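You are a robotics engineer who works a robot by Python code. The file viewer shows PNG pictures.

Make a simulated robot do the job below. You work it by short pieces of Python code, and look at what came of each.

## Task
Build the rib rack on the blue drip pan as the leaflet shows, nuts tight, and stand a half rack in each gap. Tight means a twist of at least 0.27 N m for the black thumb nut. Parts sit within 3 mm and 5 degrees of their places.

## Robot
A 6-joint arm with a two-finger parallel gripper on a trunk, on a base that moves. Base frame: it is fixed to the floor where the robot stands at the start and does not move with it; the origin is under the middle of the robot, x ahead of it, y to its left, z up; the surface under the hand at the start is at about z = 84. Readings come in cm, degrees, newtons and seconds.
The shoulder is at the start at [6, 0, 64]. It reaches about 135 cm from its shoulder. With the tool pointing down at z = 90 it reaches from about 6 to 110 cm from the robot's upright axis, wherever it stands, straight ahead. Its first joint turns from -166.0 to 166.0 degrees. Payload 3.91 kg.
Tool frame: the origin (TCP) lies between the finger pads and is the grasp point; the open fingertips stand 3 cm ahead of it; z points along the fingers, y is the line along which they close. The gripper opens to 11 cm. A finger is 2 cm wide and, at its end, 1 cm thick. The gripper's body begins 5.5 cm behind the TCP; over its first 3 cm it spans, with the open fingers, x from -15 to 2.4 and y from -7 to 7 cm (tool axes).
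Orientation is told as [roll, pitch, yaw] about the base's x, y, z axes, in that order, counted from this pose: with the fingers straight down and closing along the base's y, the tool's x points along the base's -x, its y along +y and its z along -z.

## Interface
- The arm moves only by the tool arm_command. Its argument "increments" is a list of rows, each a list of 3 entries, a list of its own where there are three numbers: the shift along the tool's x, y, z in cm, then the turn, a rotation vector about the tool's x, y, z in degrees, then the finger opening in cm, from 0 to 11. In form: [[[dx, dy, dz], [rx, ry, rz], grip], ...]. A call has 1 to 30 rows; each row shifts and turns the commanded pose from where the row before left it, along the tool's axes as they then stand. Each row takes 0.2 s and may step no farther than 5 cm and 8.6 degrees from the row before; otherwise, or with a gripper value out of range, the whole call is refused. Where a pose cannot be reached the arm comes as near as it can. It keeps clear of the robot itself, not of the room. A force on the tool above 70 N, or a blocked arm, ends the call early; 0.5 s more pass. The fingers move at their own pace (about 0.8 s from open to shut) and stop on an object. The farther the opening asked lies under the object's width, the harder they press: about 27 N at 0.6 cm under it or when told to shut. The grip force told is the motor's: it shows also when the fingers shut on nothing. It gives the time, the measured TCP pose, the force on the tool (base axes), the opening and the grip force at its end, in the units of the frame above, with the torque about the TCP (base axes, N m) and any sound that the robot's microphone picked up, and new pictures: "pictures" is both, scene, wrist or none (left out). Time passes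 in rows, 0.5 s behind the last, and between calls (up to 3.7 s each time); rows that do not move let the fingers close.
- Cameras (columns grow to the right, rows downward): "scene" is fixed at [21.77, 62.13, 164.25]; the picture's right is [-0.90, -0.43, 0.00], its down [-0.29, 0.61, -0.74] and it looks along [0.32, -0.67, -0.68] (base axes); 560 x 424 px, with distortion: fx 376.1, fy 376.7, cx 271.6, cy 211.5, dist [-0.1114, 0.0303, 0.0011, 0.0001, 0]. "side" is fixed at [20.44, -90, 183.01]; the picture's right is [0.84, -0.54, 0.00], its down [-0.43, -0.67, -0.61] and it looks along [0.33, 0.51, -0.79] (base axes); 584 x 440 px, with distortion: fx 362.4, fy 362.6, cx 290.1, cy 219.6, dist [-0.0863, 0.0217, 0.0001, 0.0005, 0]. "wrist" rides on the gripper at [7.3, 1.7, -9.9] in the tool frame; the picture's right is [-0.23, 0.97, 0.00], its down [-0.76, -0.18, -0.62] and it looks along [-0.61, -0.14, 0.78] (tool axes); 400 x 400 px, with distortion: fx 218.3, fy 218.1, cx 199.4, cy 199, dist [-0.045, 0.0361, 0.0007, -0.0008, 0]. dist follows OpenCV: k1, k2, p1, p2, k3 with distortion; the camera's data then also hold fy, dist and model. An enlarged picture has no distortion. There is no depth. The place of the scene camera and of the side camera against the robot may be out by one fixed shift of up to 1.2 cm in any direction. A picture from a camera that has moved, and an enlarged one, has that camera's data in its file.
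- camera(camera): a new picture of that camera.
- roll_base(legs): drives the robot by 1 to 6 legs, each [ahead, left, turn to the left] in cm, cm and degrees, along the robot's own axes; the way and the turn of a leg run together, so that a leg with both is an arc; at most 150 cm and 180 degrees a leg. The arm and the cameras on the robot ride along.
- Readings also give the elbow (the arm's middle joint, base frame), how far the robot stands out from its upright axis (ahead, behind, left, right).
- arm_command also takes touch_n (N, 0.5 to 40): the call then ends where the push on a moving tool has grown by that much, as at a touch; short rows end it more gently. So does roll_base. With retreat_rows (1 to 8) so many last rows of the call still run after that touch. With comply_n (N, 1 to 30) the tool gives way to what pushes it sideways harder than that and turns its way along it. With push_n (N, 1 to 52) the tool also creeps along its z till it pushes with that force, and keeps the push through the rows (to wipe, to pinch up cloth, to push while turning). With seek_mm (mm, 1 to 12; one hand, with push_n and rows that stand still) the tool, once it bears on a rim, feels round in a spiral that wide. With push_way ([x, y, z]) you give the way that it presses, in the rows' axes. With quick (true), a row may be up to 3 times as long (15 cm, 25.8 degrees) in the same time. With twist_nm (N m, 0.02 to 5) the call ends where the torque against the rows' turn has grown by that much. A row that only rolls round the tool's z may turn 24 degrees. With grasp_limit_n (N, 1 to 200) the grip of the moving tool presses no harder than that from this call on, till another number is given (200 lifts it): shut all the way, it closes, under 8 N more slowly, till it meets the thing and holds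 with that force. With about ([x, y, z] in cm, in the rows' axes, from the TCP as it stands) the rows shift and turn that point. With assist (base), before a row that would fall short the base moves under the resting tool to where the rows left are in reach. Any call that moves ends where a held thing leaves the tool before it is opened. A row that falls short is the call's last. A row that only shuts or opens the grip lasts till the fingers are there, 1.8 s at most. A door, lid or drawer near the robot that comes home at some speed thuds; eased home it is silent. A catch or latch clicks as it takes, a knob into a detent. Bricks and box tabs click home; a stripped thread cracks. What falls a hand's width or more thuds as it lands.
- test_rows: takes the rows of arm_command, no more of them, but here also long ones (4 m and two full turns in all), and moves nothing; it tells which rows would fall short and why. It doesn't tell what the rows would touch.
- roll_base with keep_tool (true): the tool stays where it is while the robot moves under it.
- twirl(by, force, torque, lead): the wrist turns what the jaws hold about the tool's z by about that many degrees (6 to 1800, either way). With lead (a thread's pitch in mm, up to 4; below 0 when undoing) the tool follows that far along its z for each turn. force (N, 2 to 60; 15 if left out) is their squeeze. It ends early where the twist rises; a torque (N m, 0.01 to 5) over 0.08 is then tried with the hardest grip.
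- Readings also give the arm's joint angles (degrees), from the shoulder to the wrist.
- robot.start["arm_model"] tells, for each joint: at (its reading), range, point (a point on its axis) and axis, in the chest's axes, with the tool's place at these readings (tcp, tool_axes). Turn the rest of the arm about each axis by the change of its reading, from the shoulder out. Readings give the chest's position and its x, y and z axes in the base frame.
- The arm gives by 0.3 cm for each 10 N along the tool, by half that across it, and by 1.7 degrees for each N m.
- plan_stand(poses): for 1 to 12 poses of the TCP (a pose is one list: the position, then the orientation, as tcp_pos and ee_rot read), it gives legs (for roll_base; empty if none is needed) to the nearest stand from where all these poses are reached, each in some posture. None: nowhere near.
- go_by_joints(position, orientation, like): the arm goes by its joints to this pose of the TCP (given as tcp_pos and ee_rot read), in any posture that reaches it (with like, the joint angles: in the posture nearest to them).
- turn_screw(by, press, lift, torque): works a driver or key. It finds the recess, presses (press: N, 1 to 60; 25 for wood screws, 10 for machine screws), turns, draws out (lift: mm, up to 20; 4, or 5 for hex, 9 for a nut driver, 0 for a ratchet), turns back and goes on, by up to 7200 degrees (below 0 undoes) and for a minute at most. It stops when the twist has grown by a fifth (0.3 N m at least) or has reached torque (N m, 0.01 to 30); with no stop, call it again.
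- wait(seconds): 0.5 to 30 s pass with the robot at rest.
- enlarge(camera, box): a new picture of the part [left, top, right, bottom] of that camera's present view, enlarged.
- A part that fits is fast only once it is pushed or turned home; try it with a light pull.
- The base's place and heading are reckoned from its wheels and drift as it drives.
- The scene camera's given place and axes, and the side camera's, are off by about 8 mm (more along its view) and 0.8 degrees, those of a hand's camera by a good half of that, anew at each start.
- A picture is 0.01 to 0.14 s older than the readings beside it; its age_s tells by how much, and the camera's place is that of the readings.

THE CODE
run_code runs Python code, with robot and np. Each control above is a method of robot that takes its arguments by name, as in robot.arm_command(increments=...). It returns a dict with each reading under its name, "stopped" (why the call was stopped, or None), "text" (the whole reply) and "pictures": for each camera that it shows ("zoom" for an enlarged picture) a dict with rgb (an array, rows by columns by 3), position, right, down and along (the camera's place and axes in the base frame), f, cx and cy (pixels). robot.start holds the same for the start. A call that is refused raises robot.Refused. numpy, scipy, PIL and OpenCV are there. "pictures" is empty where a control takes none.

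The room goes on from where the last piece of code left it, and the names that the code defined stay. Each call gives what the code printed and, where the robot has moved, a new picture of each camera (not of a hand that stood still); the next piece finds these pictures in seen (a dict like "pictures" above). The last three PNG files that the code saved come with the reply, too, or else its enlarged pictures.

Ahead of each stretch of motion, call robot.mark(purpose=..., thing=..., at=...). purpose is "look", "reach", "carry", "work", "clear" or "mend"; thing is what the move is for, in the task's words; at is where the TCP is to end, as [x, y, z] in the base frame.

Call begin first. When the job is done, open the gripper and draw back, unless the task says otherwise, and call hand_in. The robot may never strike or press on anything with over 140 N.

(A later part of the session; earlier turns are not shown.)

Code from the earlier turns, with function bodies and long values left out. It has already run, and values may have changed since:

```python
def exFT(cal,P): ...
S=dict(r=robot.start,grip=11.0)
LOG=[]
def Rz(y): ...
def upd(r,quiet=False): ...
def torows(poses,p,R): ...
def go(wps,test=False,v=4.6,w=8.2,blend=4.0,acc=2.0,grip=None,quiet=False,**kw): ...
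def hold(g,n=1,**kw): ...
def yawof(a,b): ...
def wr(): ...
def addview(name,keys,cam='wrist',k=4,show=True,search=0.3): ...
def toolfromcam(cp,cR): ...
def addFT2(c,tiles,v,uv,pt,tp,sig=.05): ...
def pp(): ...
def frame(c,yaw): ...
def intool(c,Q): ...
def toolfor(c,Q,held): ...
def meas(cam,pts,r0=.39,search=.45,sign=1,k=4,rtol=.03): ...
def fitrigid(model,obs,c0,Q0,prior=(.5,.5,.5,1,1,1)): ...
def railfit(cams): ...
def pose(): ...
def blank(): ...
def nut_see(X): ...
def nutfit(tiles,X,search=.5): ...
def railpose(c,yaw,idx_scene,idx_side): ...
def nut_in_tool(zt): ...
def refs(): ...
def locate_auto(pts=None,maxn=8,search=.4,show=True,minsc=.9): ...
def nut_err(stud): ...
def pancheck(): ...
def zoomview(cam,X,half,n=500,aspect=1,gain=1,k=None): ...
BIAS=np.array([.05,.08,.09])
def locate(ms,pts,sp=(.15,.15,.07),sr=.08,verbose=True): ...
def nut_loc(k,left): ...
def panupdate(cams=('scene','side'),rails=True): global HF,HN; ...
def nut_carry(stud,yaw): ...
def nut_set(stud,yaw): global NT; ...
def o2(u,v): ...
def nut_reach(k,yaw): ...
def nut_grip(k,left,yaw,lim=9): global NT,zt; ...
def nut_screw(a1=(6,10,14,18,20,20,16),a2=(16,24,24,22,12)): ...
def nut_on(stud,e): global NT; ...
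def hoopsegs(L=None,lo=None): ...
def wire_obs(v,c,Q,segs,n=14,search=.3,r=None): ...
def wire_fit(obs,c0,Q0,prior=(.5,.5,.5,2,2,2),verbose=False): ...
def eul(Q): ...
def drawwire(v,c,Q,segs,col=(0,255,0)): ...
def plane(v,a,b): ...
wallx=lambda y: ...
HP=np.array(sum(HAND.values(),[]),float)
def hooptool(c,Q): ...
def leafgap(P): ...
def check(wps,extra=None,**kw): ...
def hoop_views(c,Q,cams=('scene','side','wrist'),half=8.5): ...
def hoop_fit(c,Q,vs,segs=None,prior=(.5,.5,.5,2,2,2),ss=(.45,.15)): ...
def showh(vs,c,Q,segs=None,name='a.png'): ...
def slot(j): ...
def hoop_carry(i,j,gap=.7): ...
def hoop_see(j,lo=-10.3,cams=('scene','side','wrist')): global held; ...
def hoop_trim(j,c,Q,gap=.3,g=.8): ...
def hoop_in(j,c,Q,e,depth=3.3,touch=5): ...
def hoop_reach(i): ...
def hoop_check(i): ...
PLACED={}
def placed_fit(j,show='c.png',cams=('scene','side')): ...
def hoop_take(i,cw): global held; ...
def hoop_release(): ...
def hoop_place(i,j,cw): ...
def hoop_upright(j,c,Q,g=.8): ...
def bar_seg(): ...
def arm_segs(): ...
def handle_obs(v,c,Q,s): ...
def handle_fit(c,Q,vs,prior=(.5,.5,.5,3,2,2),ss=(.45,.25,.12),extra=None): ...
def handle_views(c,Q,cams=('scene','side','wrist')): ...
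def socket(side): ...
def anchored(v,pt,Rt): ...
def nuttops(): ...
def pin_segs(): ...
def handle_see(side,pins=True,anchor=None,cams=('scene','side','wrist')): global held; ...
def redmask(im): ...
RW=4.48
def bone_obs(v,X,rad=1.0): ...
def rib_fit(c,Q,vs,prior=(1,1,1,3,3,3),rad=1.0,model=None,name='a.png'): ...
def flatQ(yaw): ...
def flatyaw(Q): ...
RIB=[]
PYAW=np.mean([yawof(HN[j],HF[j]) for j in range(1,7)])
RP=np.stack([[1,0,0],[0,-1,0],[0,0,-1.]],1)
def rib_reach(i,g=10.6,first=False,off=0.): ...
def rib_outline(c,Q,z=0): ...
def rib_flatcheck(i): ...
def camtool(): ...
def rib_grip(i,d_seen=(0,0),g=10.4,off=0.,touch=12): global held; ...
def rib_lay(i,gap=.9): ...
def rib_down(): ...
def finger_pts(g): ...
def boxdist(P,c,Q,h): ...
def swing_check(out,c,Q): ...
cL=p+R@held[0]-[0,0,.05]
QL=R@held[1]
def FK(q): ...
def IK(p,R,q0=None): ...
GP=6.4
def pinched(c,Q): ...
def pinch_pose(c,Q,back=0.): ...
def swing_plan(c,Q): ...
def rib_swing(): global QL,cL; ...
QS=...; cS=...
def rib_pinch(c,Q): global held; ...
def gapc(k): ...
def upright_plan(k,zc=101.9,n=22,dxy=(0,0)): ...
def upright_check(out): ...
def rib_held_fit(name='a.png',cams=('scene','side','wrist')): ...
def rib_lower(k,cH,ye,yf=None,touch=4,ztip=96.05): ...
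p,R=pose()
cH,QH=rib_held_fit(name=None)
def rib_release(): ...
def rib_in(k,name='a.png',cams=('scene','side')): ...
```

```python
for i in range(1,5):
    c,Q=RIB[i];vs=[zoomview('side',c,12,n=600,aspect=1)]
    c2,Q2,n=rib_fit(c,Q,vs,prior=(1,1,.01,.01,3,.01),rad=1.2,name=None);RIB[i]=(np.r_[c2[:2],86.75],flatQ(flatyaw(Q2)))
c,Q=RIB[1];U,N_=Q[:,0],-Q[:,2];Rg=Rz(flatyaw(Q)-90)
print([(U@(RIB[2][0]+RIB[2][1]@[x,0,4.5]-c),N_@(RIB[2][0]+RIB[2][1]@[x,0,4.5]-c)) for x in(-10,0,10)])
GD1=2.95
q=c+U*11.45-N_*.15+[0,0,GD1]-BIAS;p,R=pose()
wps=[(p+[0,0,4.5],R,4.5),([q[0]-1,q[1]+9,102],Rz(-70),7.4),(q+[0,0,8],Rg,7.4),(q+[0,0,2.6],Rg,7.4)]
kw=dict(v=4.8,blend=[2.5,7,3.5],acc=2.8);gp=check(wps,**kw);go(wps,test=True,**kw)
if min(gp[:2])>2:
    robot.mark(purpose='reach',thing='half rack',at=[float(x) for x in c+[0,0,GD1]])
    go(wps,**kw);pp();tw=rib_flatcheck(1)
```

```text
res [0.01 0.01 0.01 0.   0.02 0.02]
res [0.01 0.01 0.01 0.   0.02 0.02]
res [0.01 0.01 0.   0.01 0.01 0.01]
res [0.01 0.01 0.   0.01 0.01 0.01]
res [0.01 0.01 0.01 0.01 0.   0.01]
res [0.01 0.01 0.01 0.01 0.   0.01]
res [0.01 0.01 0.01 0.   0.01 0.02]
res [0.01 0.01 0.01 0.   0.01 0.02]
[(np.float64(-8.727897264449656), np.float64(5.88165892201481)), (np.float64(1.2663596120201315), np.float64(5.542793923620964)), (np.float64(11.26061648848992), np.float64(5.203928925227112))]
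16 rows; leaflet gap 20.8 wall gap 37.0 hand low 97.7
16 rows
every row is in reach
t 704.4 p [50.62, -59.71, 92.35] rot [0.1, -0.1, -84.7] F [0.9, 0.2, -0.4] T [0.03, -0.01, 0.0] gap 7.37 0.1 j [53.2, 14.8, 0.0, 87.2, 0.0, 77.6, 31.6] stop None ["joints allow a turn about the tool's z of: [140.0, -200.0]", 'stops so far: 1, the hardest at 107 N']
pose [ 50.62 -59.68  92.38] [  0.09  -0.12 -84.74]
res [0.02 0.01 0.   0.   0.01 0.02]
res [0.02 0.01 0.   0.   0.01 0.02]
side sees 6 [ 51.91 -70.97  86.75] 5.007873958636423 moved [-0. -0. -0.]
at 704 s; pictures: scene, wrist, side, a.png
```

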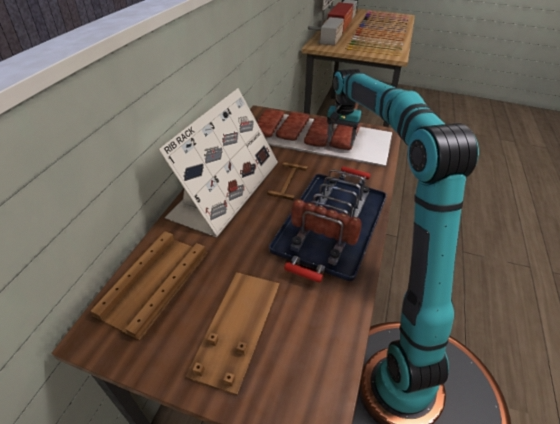

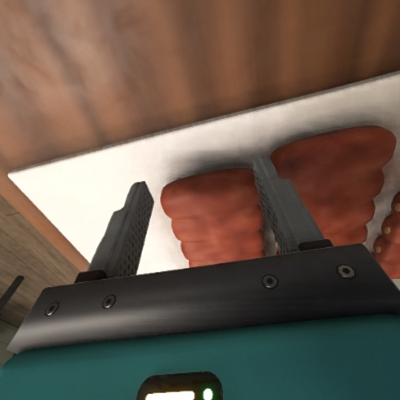

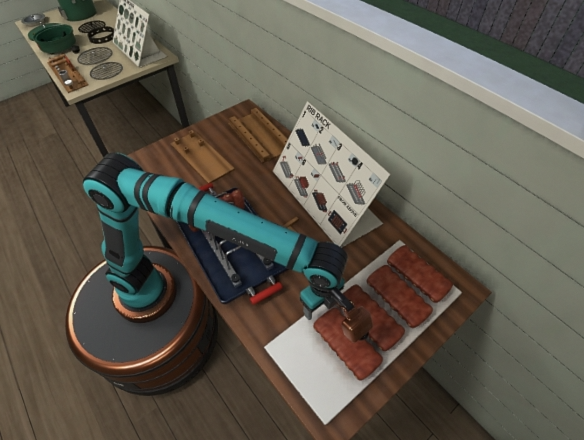

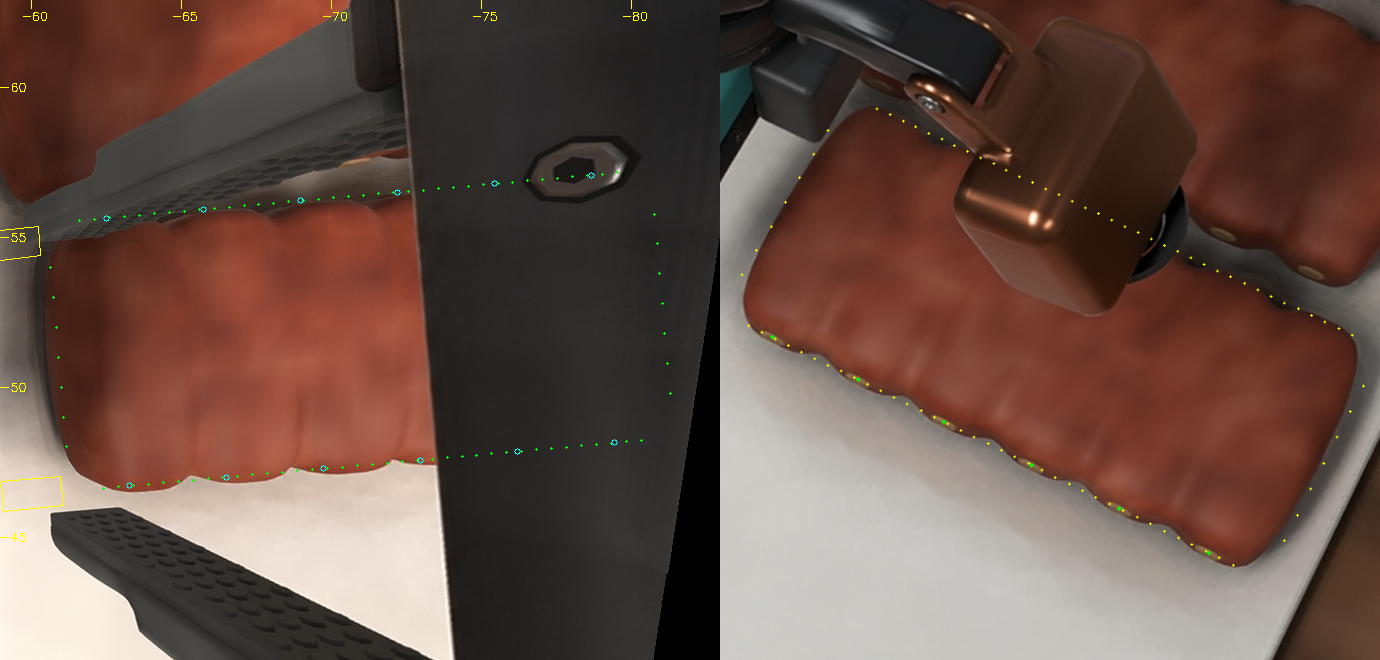

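```python
c,Q=RIB[1];U,N_=Q[:,0],-Q[:,2];a,A=camtool();p,R=pose();print('u,n,z',U@(a-c),N_@(a-c),a[2]-c[2])
dn=-.3-N_@(a-c);dz=c[2]+GD1-.08-a[2];du=-U@(a-c)
r=go([(p+N_*dn*.8+U*.1+[0,0,dz],R,7.4)],v=1.0,acc=1.3,touch_n=6)
if not r['stopped']:
    rows=[[[0,0,0],[0,0,0],g] for g in(8.3,9.2,10.0)]
    upd(robot.arm_command(increments=rows));S['grip']=10.0
    a,A=camtool();print('u,n,z',U@(a-c),N_@(a-c),a[2]-c[2])
    tw=rib_flatcheck(1)
```

```text
u,n,z 11.393717924542148 -0.2731306134853503 5.654551420167991
t 706.2 p [50.67, -59.75, 89.77] rot [0.1, -0.1, -84.7] F [0.2, 0.0, -0.4] T [0.02, 0.02, 0.0] gap 7.37 0.1 j [53.2, 15.2, 0.0, 89.5, 0.1, 74.9, 31.6] stop None ["joints allow a turn about the tool's z of: [140.0, -200.0]", 'stops so far: 1, the hardest at 107 N']
t 707.1 p [50.68, -59.79, 89.74] rot [0.0, 0.0, -84.7] F [-0.5, 0.1, -0.6] T [0.02, 0.01, -0.03] gap 9.94 0.1 j [53.2, 15.3, 0.0, 89.4, 0.0, 75.1, 31.6] stop None ['mean force: [-0.29, 0.01, 0.05]', "joints allow a turn about the tool's z of: [140.0, -200.0]", 'stops so far: 1, the hardest at 107 N']
u,n,z 11.306142973656188 -0.17879292868124846 2.9405776557900083
res [0.01 0.01 0.   0.   0.01 0.02]
res [0.01 0.01 0.   0.   0.01 0.02]
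side sees 6 [ 51.91 -70.97  86.75] 4.998173794678912 moved [ 0. -0. -0.]
at 707 s; pictures: scene, wrist, side, a.png
```

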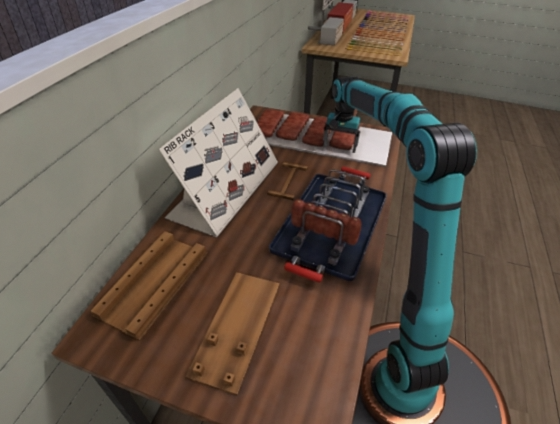

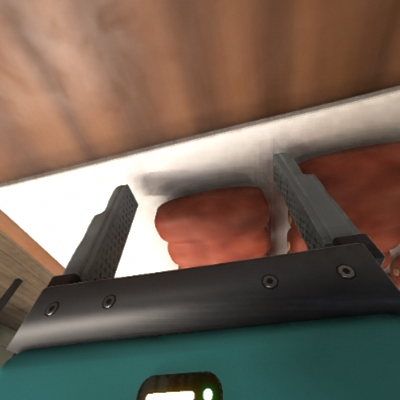

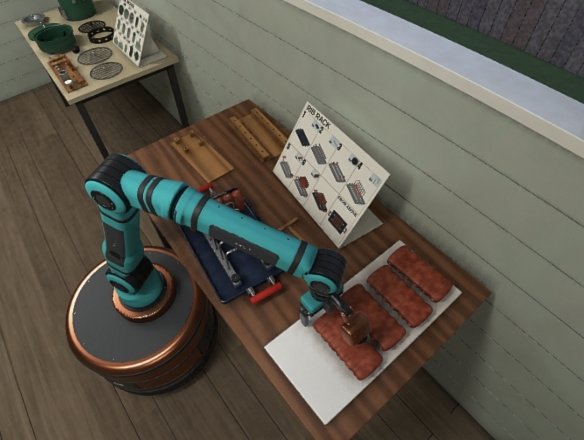

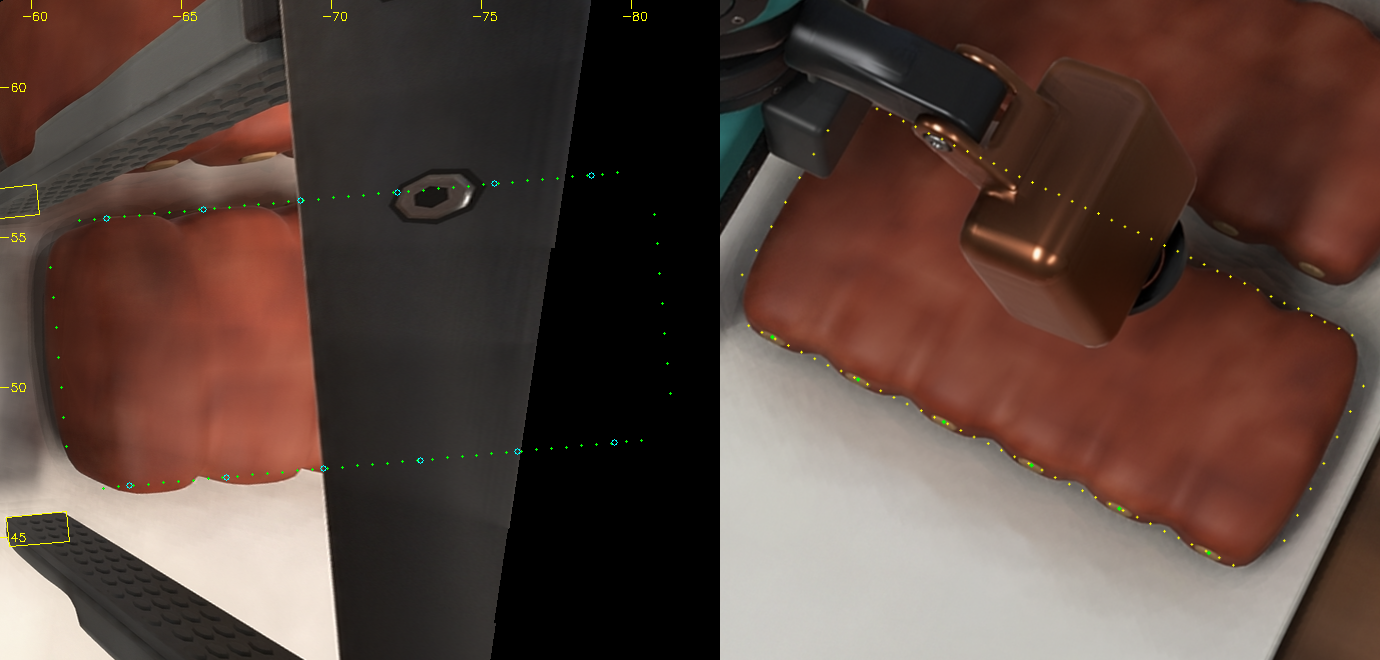

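```python
a,A=camtool();p,R=pose();du=.1-U@(a-c)
r=go([(p+U*du-N_*.05,R,10.0)],v=1.2,acc=2,touch_n=9)
a,A=camtool();print('u,n,z',U@(a-c),N_@(a-c),a[2]-c[2])
vs=[zoomview('side',c,12,n=600,aspect=1)];c2,Q2,n=rib_fit(c,Q,vs,prior=(1,1,.01,.01,3,.01),rad=1.2,name='a.png');print(n,c2-c,flatyaw(Q2))
if not r['stopped'] and abs(U@(a-c2))<.6:
    hold(0);a,A=camtool();hh=A.T@(c2-[0,0,.08]-a);hh[1]=0
    held=(hh,Rz(-90).T@flatQ(0));print('held',hh)
```

```text
t 712.2 p [51.44, -70.61, 89.8] rot [0.0, 0.0, -84.7] F [0.7, -0.9, -0.4] T [0.02, -0.01, -0.03] gap 9.94 0.0 j [57.3, 24.6, 0.0, 75.8, 0.0, 79.4, 27.6] stop None ["joints allow a turn about the tool's z of: [140.0, -200.0]", 'stops so far: 1, the hardest at 107 N']
u,n,z 0.21988781419072578 -0.19379654815615893 2.7869519527956754
res [0.01 0.01 0.   0.01 0.01]
res [0.01 0.01 0.   0.01 0.01]
5 [ 0.01 -0.   -0.  ] 5.018836656430414
t 712.8 p [51.46, -70.61, 89.82] rot [0.0, 0.0, -84.7] F [1.5, 0.8, 1.3] T [-0.1, -0.11, 0.06] gap 8.99 27.1 j [57.3, 24.6, 0.0, 75.7, 0.0, 79.4, 27.5] stop None ['mean force: [0.0, 0.44, 0.6]', "joints allow a turn about the tool's z of: [140.0, -200.0]", 'stops so far: 1, the hardest at 107 N']
held [-0.22  0.    2.89]
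at 713 s; pictures: scene, wrist, side, a.png
```

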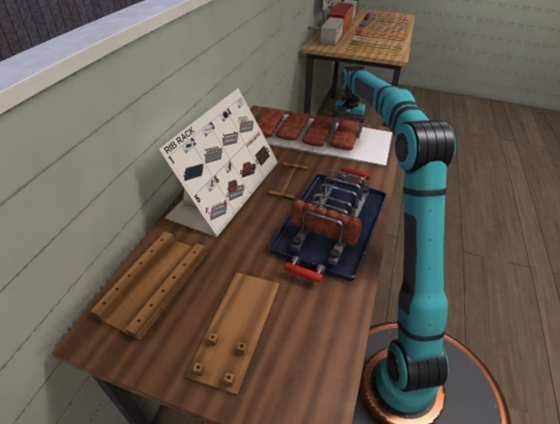

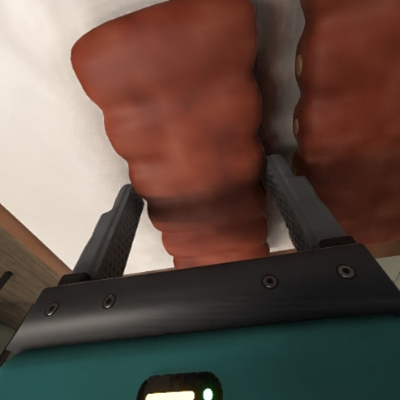

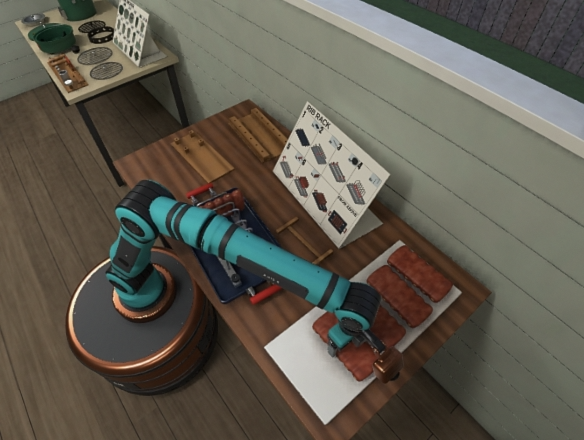

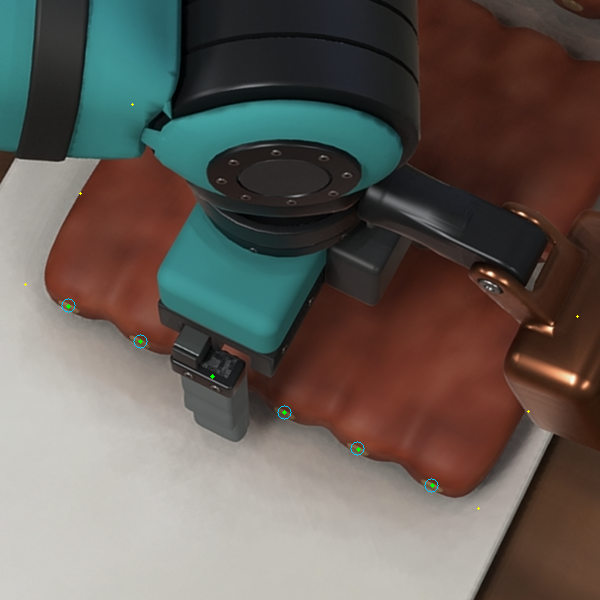

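```python
ok=rib_lay(1,gap=1.0);print(ok,S['r']['wrist_force'])
if ok and S['r']['wrist_force'][2]<-3 and S['r']['finger_gap']>8.5:
    rib_down()
    p,R=pose();c=p+R@held[0];Q=R@held[1];print('expected',c+BIAS,flatyaw(Q))
    vs=[zoomview(cam,c,12,n=620) for cam in('scene','side')]
    c2,Q2,n=rib_fit(c+BIAS,Q,vs,prior=(1,1,.5,2,2,2),rad=1.0,name='a.png');print(n,c2,flatyaw(Q2),Q2)
```

```text
18 rows; leaflet gap 20.4 wall gap 43.5 hand low 95.8
lowest over rack 96.75
t 717.4 p [40.12, -22.47, 101.29] rot [-0.2, -0.3, -90.9] F [1.2, -0.2, -5.4] T [0.02, 0.0, 0.0] gap 8.99 27.6 j [33.3, -18.4, 0.0, 113.2, -0.3, 85.1, 57.6] stop None ["joints allow a turn about the tool's z of: [110.0, -230.0]", 'stops so far: 1, the hardest at 107 N']
pose [ 40.12 -22.47 101.17] [ -0.07  -0.31 -90.84]
True [1.2, -0.2, -5.4]
t 718.8 p [40.13, -22.49, 100.7] rot [-0.1, -0.4, -90.9] F [-1.1, -0.3, -5.4] T [-0.01, 0.05, 0.0] gap 8.99 26.8 j [33.2, -18.4, 0.0, 113.6, -0.3, 84.6, 57.7] stop stopped in row 5: the force on the tool changed by as much as was asked; the commanded pose now lies on the row's line, as far along as the tool got ["joints allow a turn about the tool's z of: [110.0, -230.0]", 'stops so far: 1, the hardest at 107 N', "stopped in row 5: the force on the tool changed by as much as was asked; the commanded pose now lies on the row's line, as far along as the tool got"]
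pose [ 40.16 -22.47 100.67] [ -0.06  -0.37 -90.87]
down 0.4977491386882491
expected [ 40.2  -22.63  97.87] -0.8683107886589126
no bones
0 [ 40.2  -22.63  97.87] -0.8683107886589126 [[ 0.02 -0.   -1.  ]
 [ 1.   -0.01  0.02]
 [-0.01 -1.    0.  ]]
at 719 s; pictures: scene, wrist, side, a.png
```

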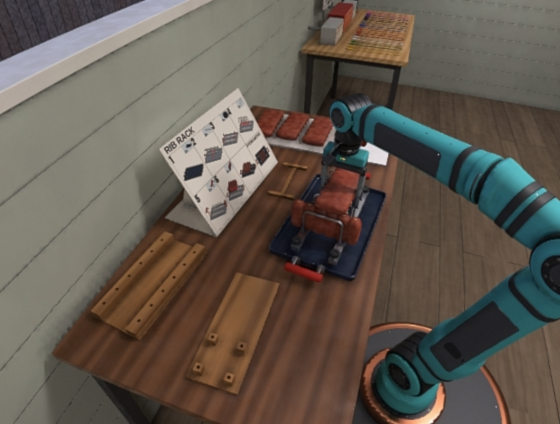

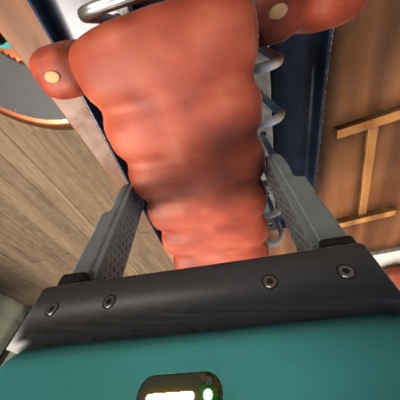

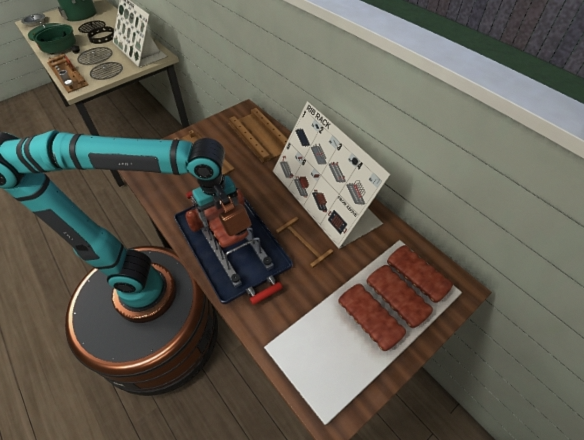

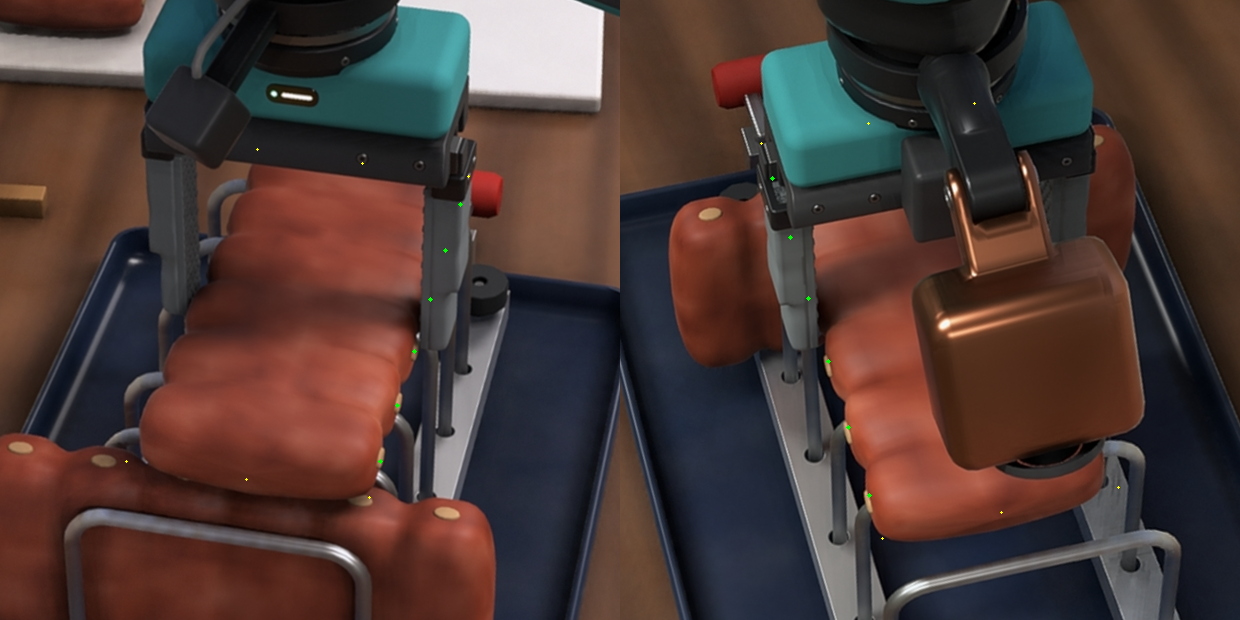

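```python
def rib_swing(zc=97.45):
    global cL,QL
    p,R=pose();cL=p+R@held[0];cL[2]=zc;QL=flatQ(flatyaw(R@held[1]))
    out=swing_plan(cL,QL);d=swing_check(out,cL,QL);print('clear',d)
    # hand against the racks that already stand
    dd=[min(boxdist(q+np.vstack([HP,finger_pts(g)])@Rt.T,gapc(k)*[1,1,0]+[0,0,91.6],Rz(PYAW)@RP.T,np.array([10.1,1.7,4.5])).min() for k in FILLED) for q,Rt,g in out];print('to standing',np.array(dd))
    t=robot.test_rows(increments=torows(out,p,R))['text'];print(t)
    if 'every row' not in t or d.min()<.45 or min(dd)<.6:return False
    robot.mark(purpose='clear',thing='half rack on the hoops',at=[float(x) for x in p])
    S['grip']=10.6;upd(robot.arm_command(increments=[[[0,0,0],[0,0,0],10.6]]),True)
    robot.mark(purpose='reach',thing='half rack by its thickness',at=[float(x) for x in pinch_pose(cL,QL)[0]])
    out=swing_plan(cL,QL);r=upd(robot.arm_command(increments=torows(out,*pose())));S['grip']=GP;pp();return not r['stopped']
FILLED=[1]
def rib_station():
    global cS,QS
    v=zoomview('wrist',cL+QL@[0,0,RW],11,n=800)
    cS,QS,n=rib_fit(cL+[.3,.15,.15],QL,[v],prior=(.6,.6,.6,.3,2,2),rad=1.0,name='a.png');print(n,cS,cS-cL,flatyaw(QS),QS)
if rib_swing(): rib_station()
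```

```text
clear [0.77 0.86 0.95 1.07 0.94 0.89 1.14 1.37 1.52 1.59 1.52 1.46 1.48]
to standing [6.02 6.15 6.16 6.08 5.97 5.88 5.81 5.79 5.8  5.82 5.84 5.86 5.86]
every row is in reach
t 723.3 p [31.85, -22.31, 98.63] rot [85.2, 0.0, -91.2] F [0.0, 0.6, -0.2] T [0.03, 0.02, 0.0] gap 6.44 0.1 j [76.5, -35.0, 0.0, 145.6, 90.7, 74.6, -20.0] stop None ["joints allow a turn about the tool's z of: [190.0, -150.0]", 'stops so far: 1, the hardest at 107 N']
pose [ 31.84 -22.4   98.61] [ 85.25  -0.02 -91.19]
res [0. 0. 0. 0. 0. 0.]
res [0. 0. 0. 0. 0. 0.]
6 [ 40.36 -23.08  97.61] [ 0.21 -0.37  0.16] -1.121236119394935 [[ 0.02  0.   -1.  ]
 [ 1.    0.03  0.02]
 [ 0.03 -1.    0.  ]]
at 723 s; pictures: scene, wrist, side, a.png
```

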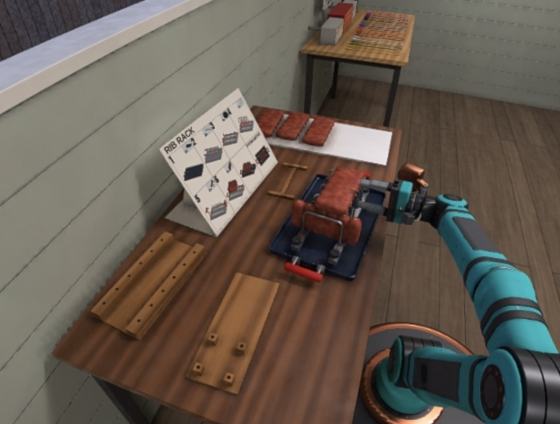

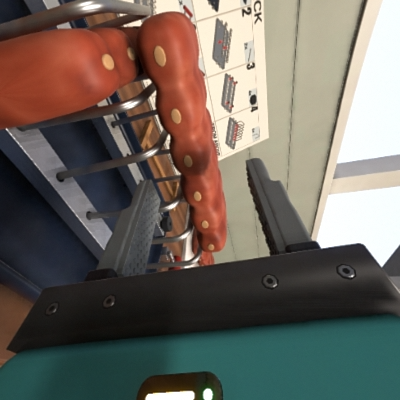

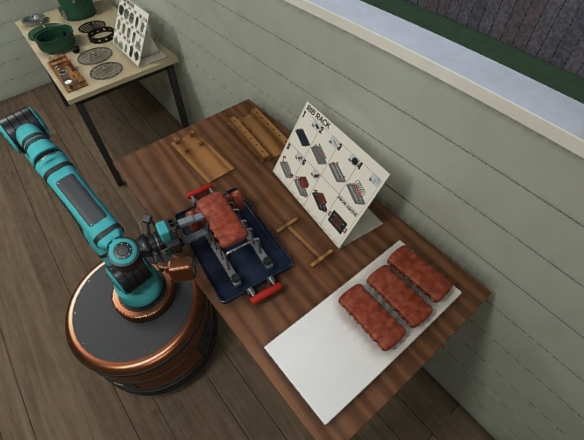

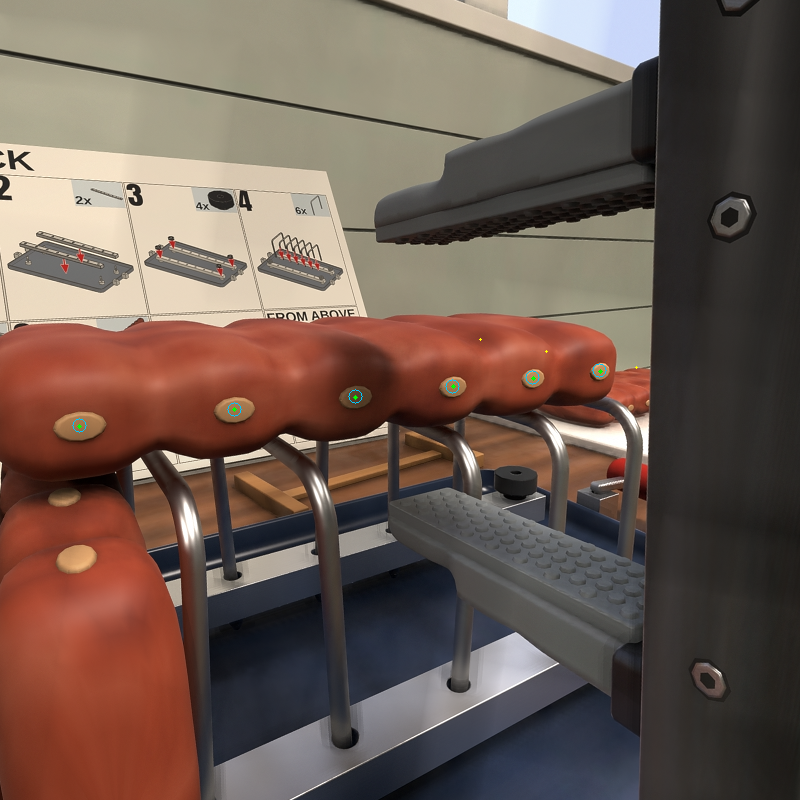

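```python
def rib_up(k):
    global cH,QH,ye
    for j in (k,k+1): placed_fit(j,show=None)
    top=(PLACED[k][0][1]+PLACED[k+1][0][1])/2;print('clear at top',PLACED[k][0][1]-PLACED[k+1][0][1]-.6,'centre',top,'gap centre',gapc(k)[1])
    out=upright_plan(k,dxy=(-.1,np.clip(top-gapc(k)[1],-.3,.3)-.1),zc=102.1);rows,ok=upright_check(out)
    if not ok:return False
    robot.mark(purpose='carry',thing='half rack into gap %d'%k,at=[float(out[-1][0][0]),float(out[-1][0][1]),99.0])
    r=upd(robot.arm_command(increments=rows));pp();cH,QH=rib_held_fit()
    for j in (k,k+1): placed_fit(j,show=None)
    print('clear at top',PLACED[k][0][1]-PLACED[k+1][0][1]-.6,'centre',(PLACED[k][0][1]+PLACED[k+1][0][1])/2)
    return not r['stopped']
if rib_pinch(cS,QS) and 3.0<S['r']['finger_gap']<3.4: rib_up(5)
```

```text
d [ 3.23 -0.52 -0.13]
every row is in reach
t 725.2 p [35.0, -23.01, 98.37] rot [85.2, 0.0, -91.2] F [-0.2, 0.1, -0.7] T [0.01, 0.0, -0.02] gap 6.44 0.0 j [69.4, -32.9, 0.0, 144.9, 93.8, 68.0, -21.8] stop None ["joints allow a turn about the tool's z of: [190.0, -150.0]", 'stops so far: 1, the hardest at 107 N']
off target [ 0.07 -0.17 -0.21]
t 726.1 p [34.99, -22.98, 98.36] rot [85.2, 0.1, -91.2] F [0.8, -0.4, -1.1] T [0.03, -0.05, 0.0] gap 3.23 26.3 j [69.4, -32.9, 0.0, 144.9, 93.8, 68.1, -21.6] stop None ['mean force: [-0.15, -0.31, -0.05]', "joints allow a turn about the tool's z of: [190.0, -150.0]", 'stops so far: 1, the hardest at 107 N']
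held [0.18 0.   5.4 ]
placed 5 [ 41.14 -29.27  95.48] [ 0.04 -0.02 -0.41] top off [-0.05 -0.08  8.37]
placed 6 [ 41.14 -33.51  95.48] [-0.35  0.01 -0.98] top off [-0.   -0.02  8.37]
clear at top 3.6351649815974993 centre -31.38745259330047 gap centre -31.336951006269352
rib low [96.37 97.08 97.7  98.2  98.61 98.99 99.26 99.14 98.87 98.64 98.45 98.32 98.23 98.18 98.11 98.02 97.97 97.91 97.81 97.68 97.55 97.51]
leaf 22.65535343738037 hand low [ 93.38  94.21  95.33  96.77  98.55 100.53 102.39 103.83 105.07 106.29 107.48 108.62 109.71 110.72 111.59 112.3  112.83 113.1  113.18 113.08 112.96
 112.91]
steps 1.478932084015983 8.402926211367094
every row is in reach
t 731.5 p [41.2, -31.58, 107.47] rot [0.3, -0.2, -0.7] F [-0.3, 0.1, -5.4] T [-0.01, -0.01, -0.01] gap 3.19 25.1 j [42.2, -11.8, 0.0, 101.3, 0.4, 90.5, -41.5] stop None ["joints allow a turn about the tool's z of: [210.0, -130.0]", 'stops so far: 1, the hardest at 107 N']
pose [ 41.19 -31.62 107.43] [ 0.25 -0.16 -0.72]
res [0.06 0.02 0.02 0.01 0.01 0.04 0.09 0.03 0.02 0.01 0.05 0.05 0.04 0.02 0.01]
res [0.06 0.02 0.02 0.01 0.01 0.04 0.09 0.03 0.02 0.01 0.05 0.05 0.04 0.02 0.01]
expected [ 41.02 -31.65 102.05] [ -0.2    0.12 179.26] seen [ 40.89 -31.57 102.03] [ -0.15  -0.67 178.84] 15
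placed 5 [ 41.15 -29.2   95.46] [-0.3   0.05 -0.56] top off [-0.03 -0.01  8.35]
placed 6 [ 41.15 -33.49  95.46] [ 0.05  0.05 -0.95] top off [ 0.01 -0.    8.35]
clear at top 3.691125058247921 centre -31.34316800224794
at 732 s; pictures: scene, wrist, side, a.png
```

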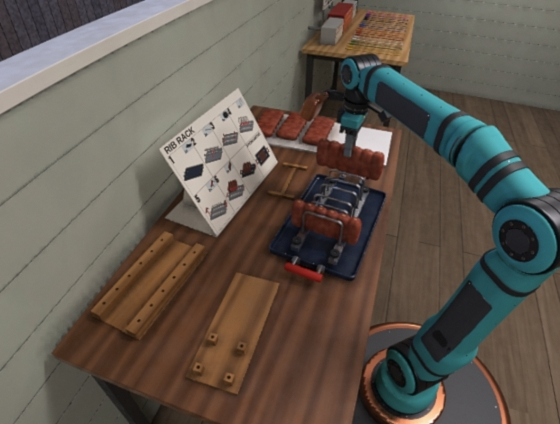

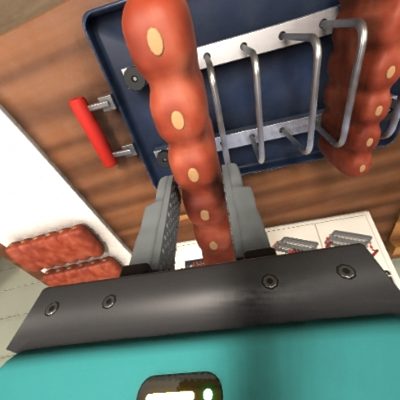

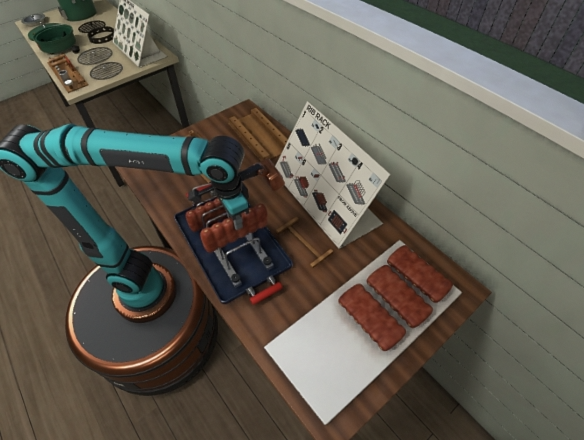

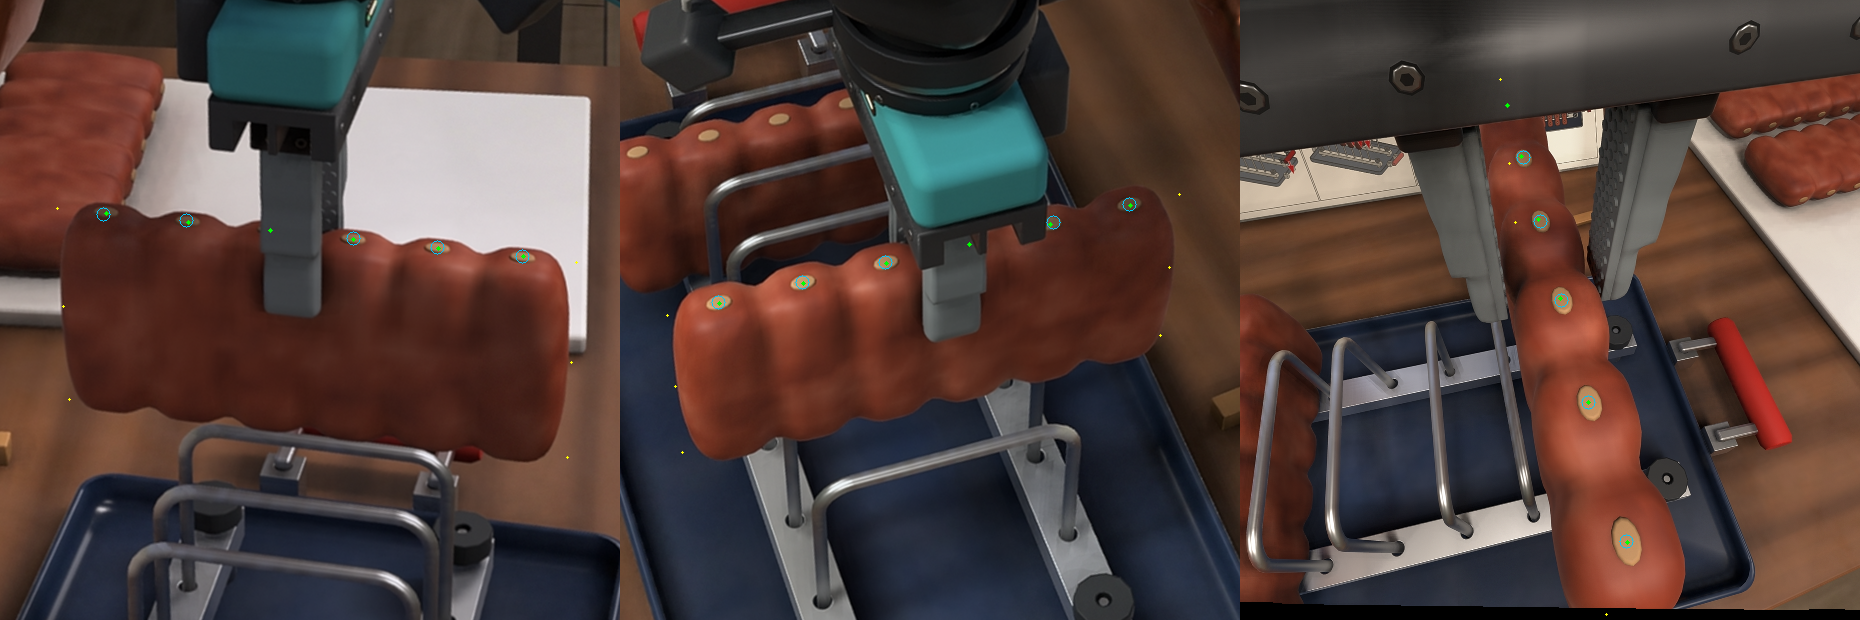

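```python
r=rib_lower(5,cH,-31.37,-31.35)
cH,QH=rib_held_fit();print('off',cH-gapc(5))
```

```text
t 736.3 p [41.34, -31.21, 98.96] rot [0.3, -0.2, -0.7] F [-0.4, 0.5, -5.1] T [0.0, -0.02, -0.01] gap 3.19 26.3 j [41.7, -12.1, 0.0, 110.3, 0.4, 81.7, -41.1] stop None ["joints allow a turn about the tool's z of: [210.0, -130.0]", 'stops so far: 1, the hardest at 107 N']
pose [ 41.38 -31.23  98.97] [ 0.31 -0.18 -0.6 ]
res [0.01 0.   0.01 0.01 0.01 0.03 0.09 0.02 0.02 0.01 0.02 0.02 0.01 0.02 0.06]
res [0.01 0.   0.01 0.01 0.01 0.03 0.09 0.02 0.02 0.01 0.02 0.02 0.01 0.02 0.06]
expected [ 41.24 -31.22  93.62] [ -0.32   0.16 179.51] seen [ 41.06 -31.16  93.61] [ -0.28  -0.54 178.83] 15
off [-0.11  0.17  6.49]
at 736 s; pictures: scene, wrist, side, a.png
```

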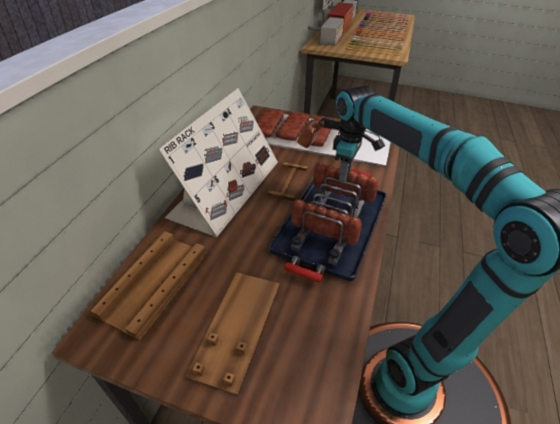

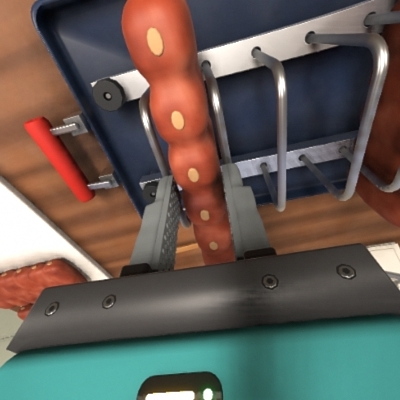

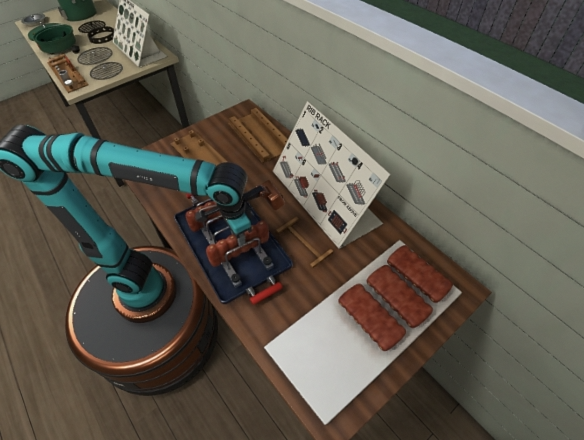

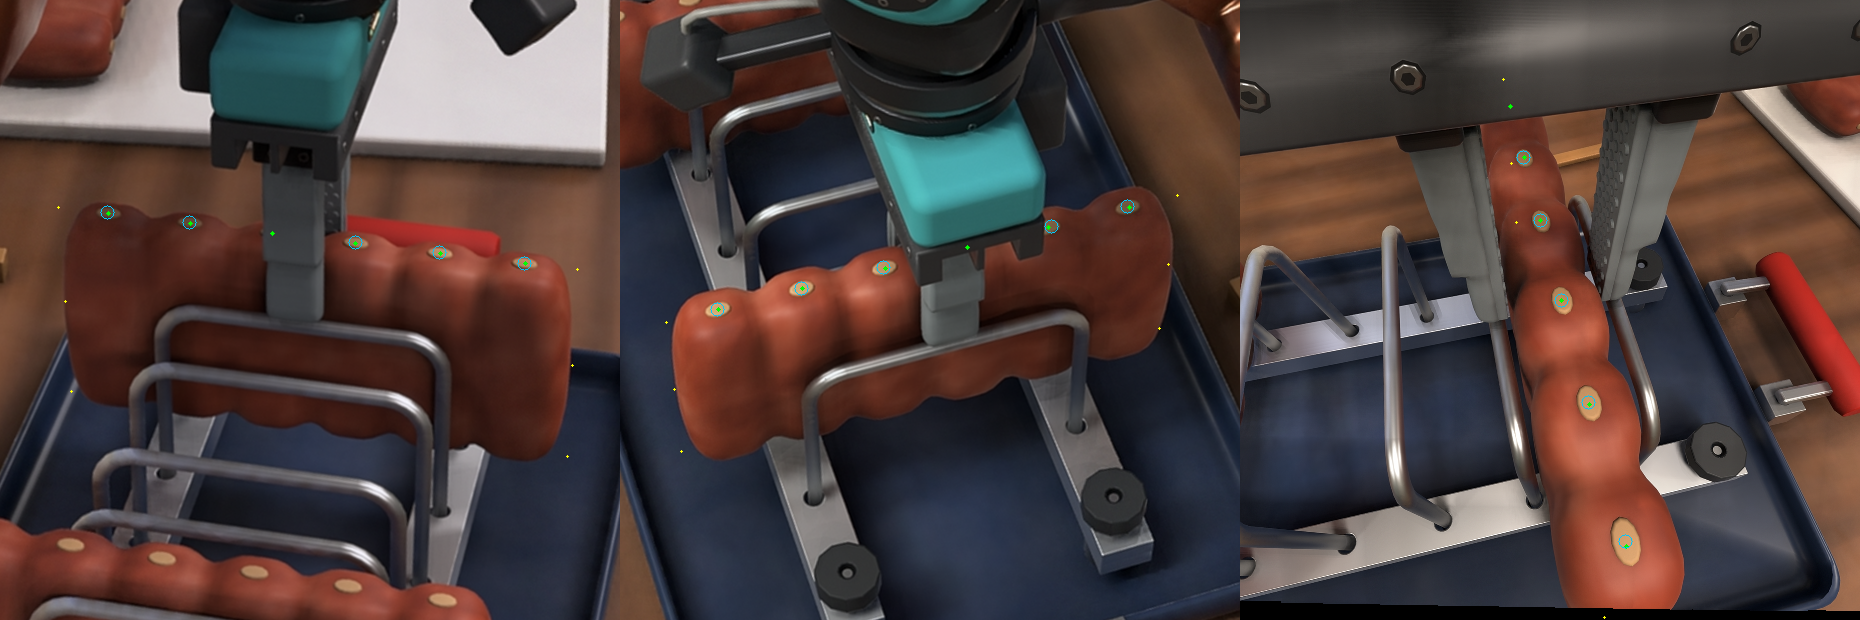

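```python
rib_release();rib_in(5,cams=('scene','side','wrist'));FILLED=[1,5]
def board_update(ids):
    for i in ids:
        c,Q=RIB[i];vs=[zoomview('side',c,12,n=600,aspect=1)]
        c2,Q2,n=rib_fit(c,Q,vs,prior=(1,1,.01,.01,3,.01),rad=1.4,name='r%d.png'%i if i==ids[0] else None);print(i,n,c2,flatyaw(Q2),'moved',c2-c)
        if n>=4:RIB[i]=(np.r_[c2[:2],86.75],flatQ(flatyaw(Q2)))
    for i in ids[:-1]:
        c,Q=RIB[i];U,N_=Q[:,0],-Q[:,2];c3,Q3=RIB[i+1]
        print(i,'next face',np.array([(U@(c3+Q3@[x,0,4.5]-c),N_@(c3+Q3@[x,0,4.5]-c)) for x in(-10,0,10)]).tolist())
board_update([2,3,4])
```

```text
t 736.9 p [41.32, -31.22, 99.13] rot [0.3, -0.1, -0.7] F [0.4, 0.5, -0.7] T [0.02, 0.0, -0.02] gap 3.78 0.1 j [41.7, -12.0, 0.0, 110.1, 0.4, 81.9, -41.1] stop None ['mean force: [-0.03, -0.34, -2.02]', "joints allow a turn about the tool's z of: [210.0, -130.0]", 'stops so far: 1, the hardest at 107 N']
res [0.05 0.   0.01 0.01 0.02 0.03 0.04 0.02 0.02 0.01 0.03 0.04 0.03 0.02 0.02 0.04]
res [0.05 0.   0.01 0.01 0.02 0.03 0.04 0.02 0.02 0.01 0.03 0.04 0.03 0.02 0.02 0.04]
rib 5 top-centre off [-0.18  0.1  -0.01] [  0.    -0.18 178.82] 16
res [0.01 0.   0.   0.   0.   0.02]
res [0.01 0.   0.   0.   0.   0.02]
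2 6 [ 62.26 -68.79  86.75] 4.4902150690738525 moved [ 0.48 -0.12 -0.  ]
res [0.   0.02 0.01 0.01 0.   0.01]
res [0.   0.02 0.01 0.01 0.   0.01]
3 6 [ 73.24 -68.33  86.75] 4.031918463604471 moved [ 0.  0. -0.]
res [0.01 0.01 0.   0.   0.01 0.01]
res [0.01 0.01 0.   0.   0.01 0.01]
4 6 [ 83.71 -66.33  86.75] 8.00600384783296 moved [-0. -0. -0.]
2 next face [[-10.363214613923043, 6.4063319592449375], [-0.36353451500208683, 6.4863189534647], [9.63614558391886, 6.566305947684476]]
3 next face [[-9.023434270587321, 6.787555253156628], [0.9525207169370411, 6.0945025229204735], [10.92847570446141, 5.401449792684318]]
at 737 s; pictures: scene, wrist, side, a.png, r2.png
```

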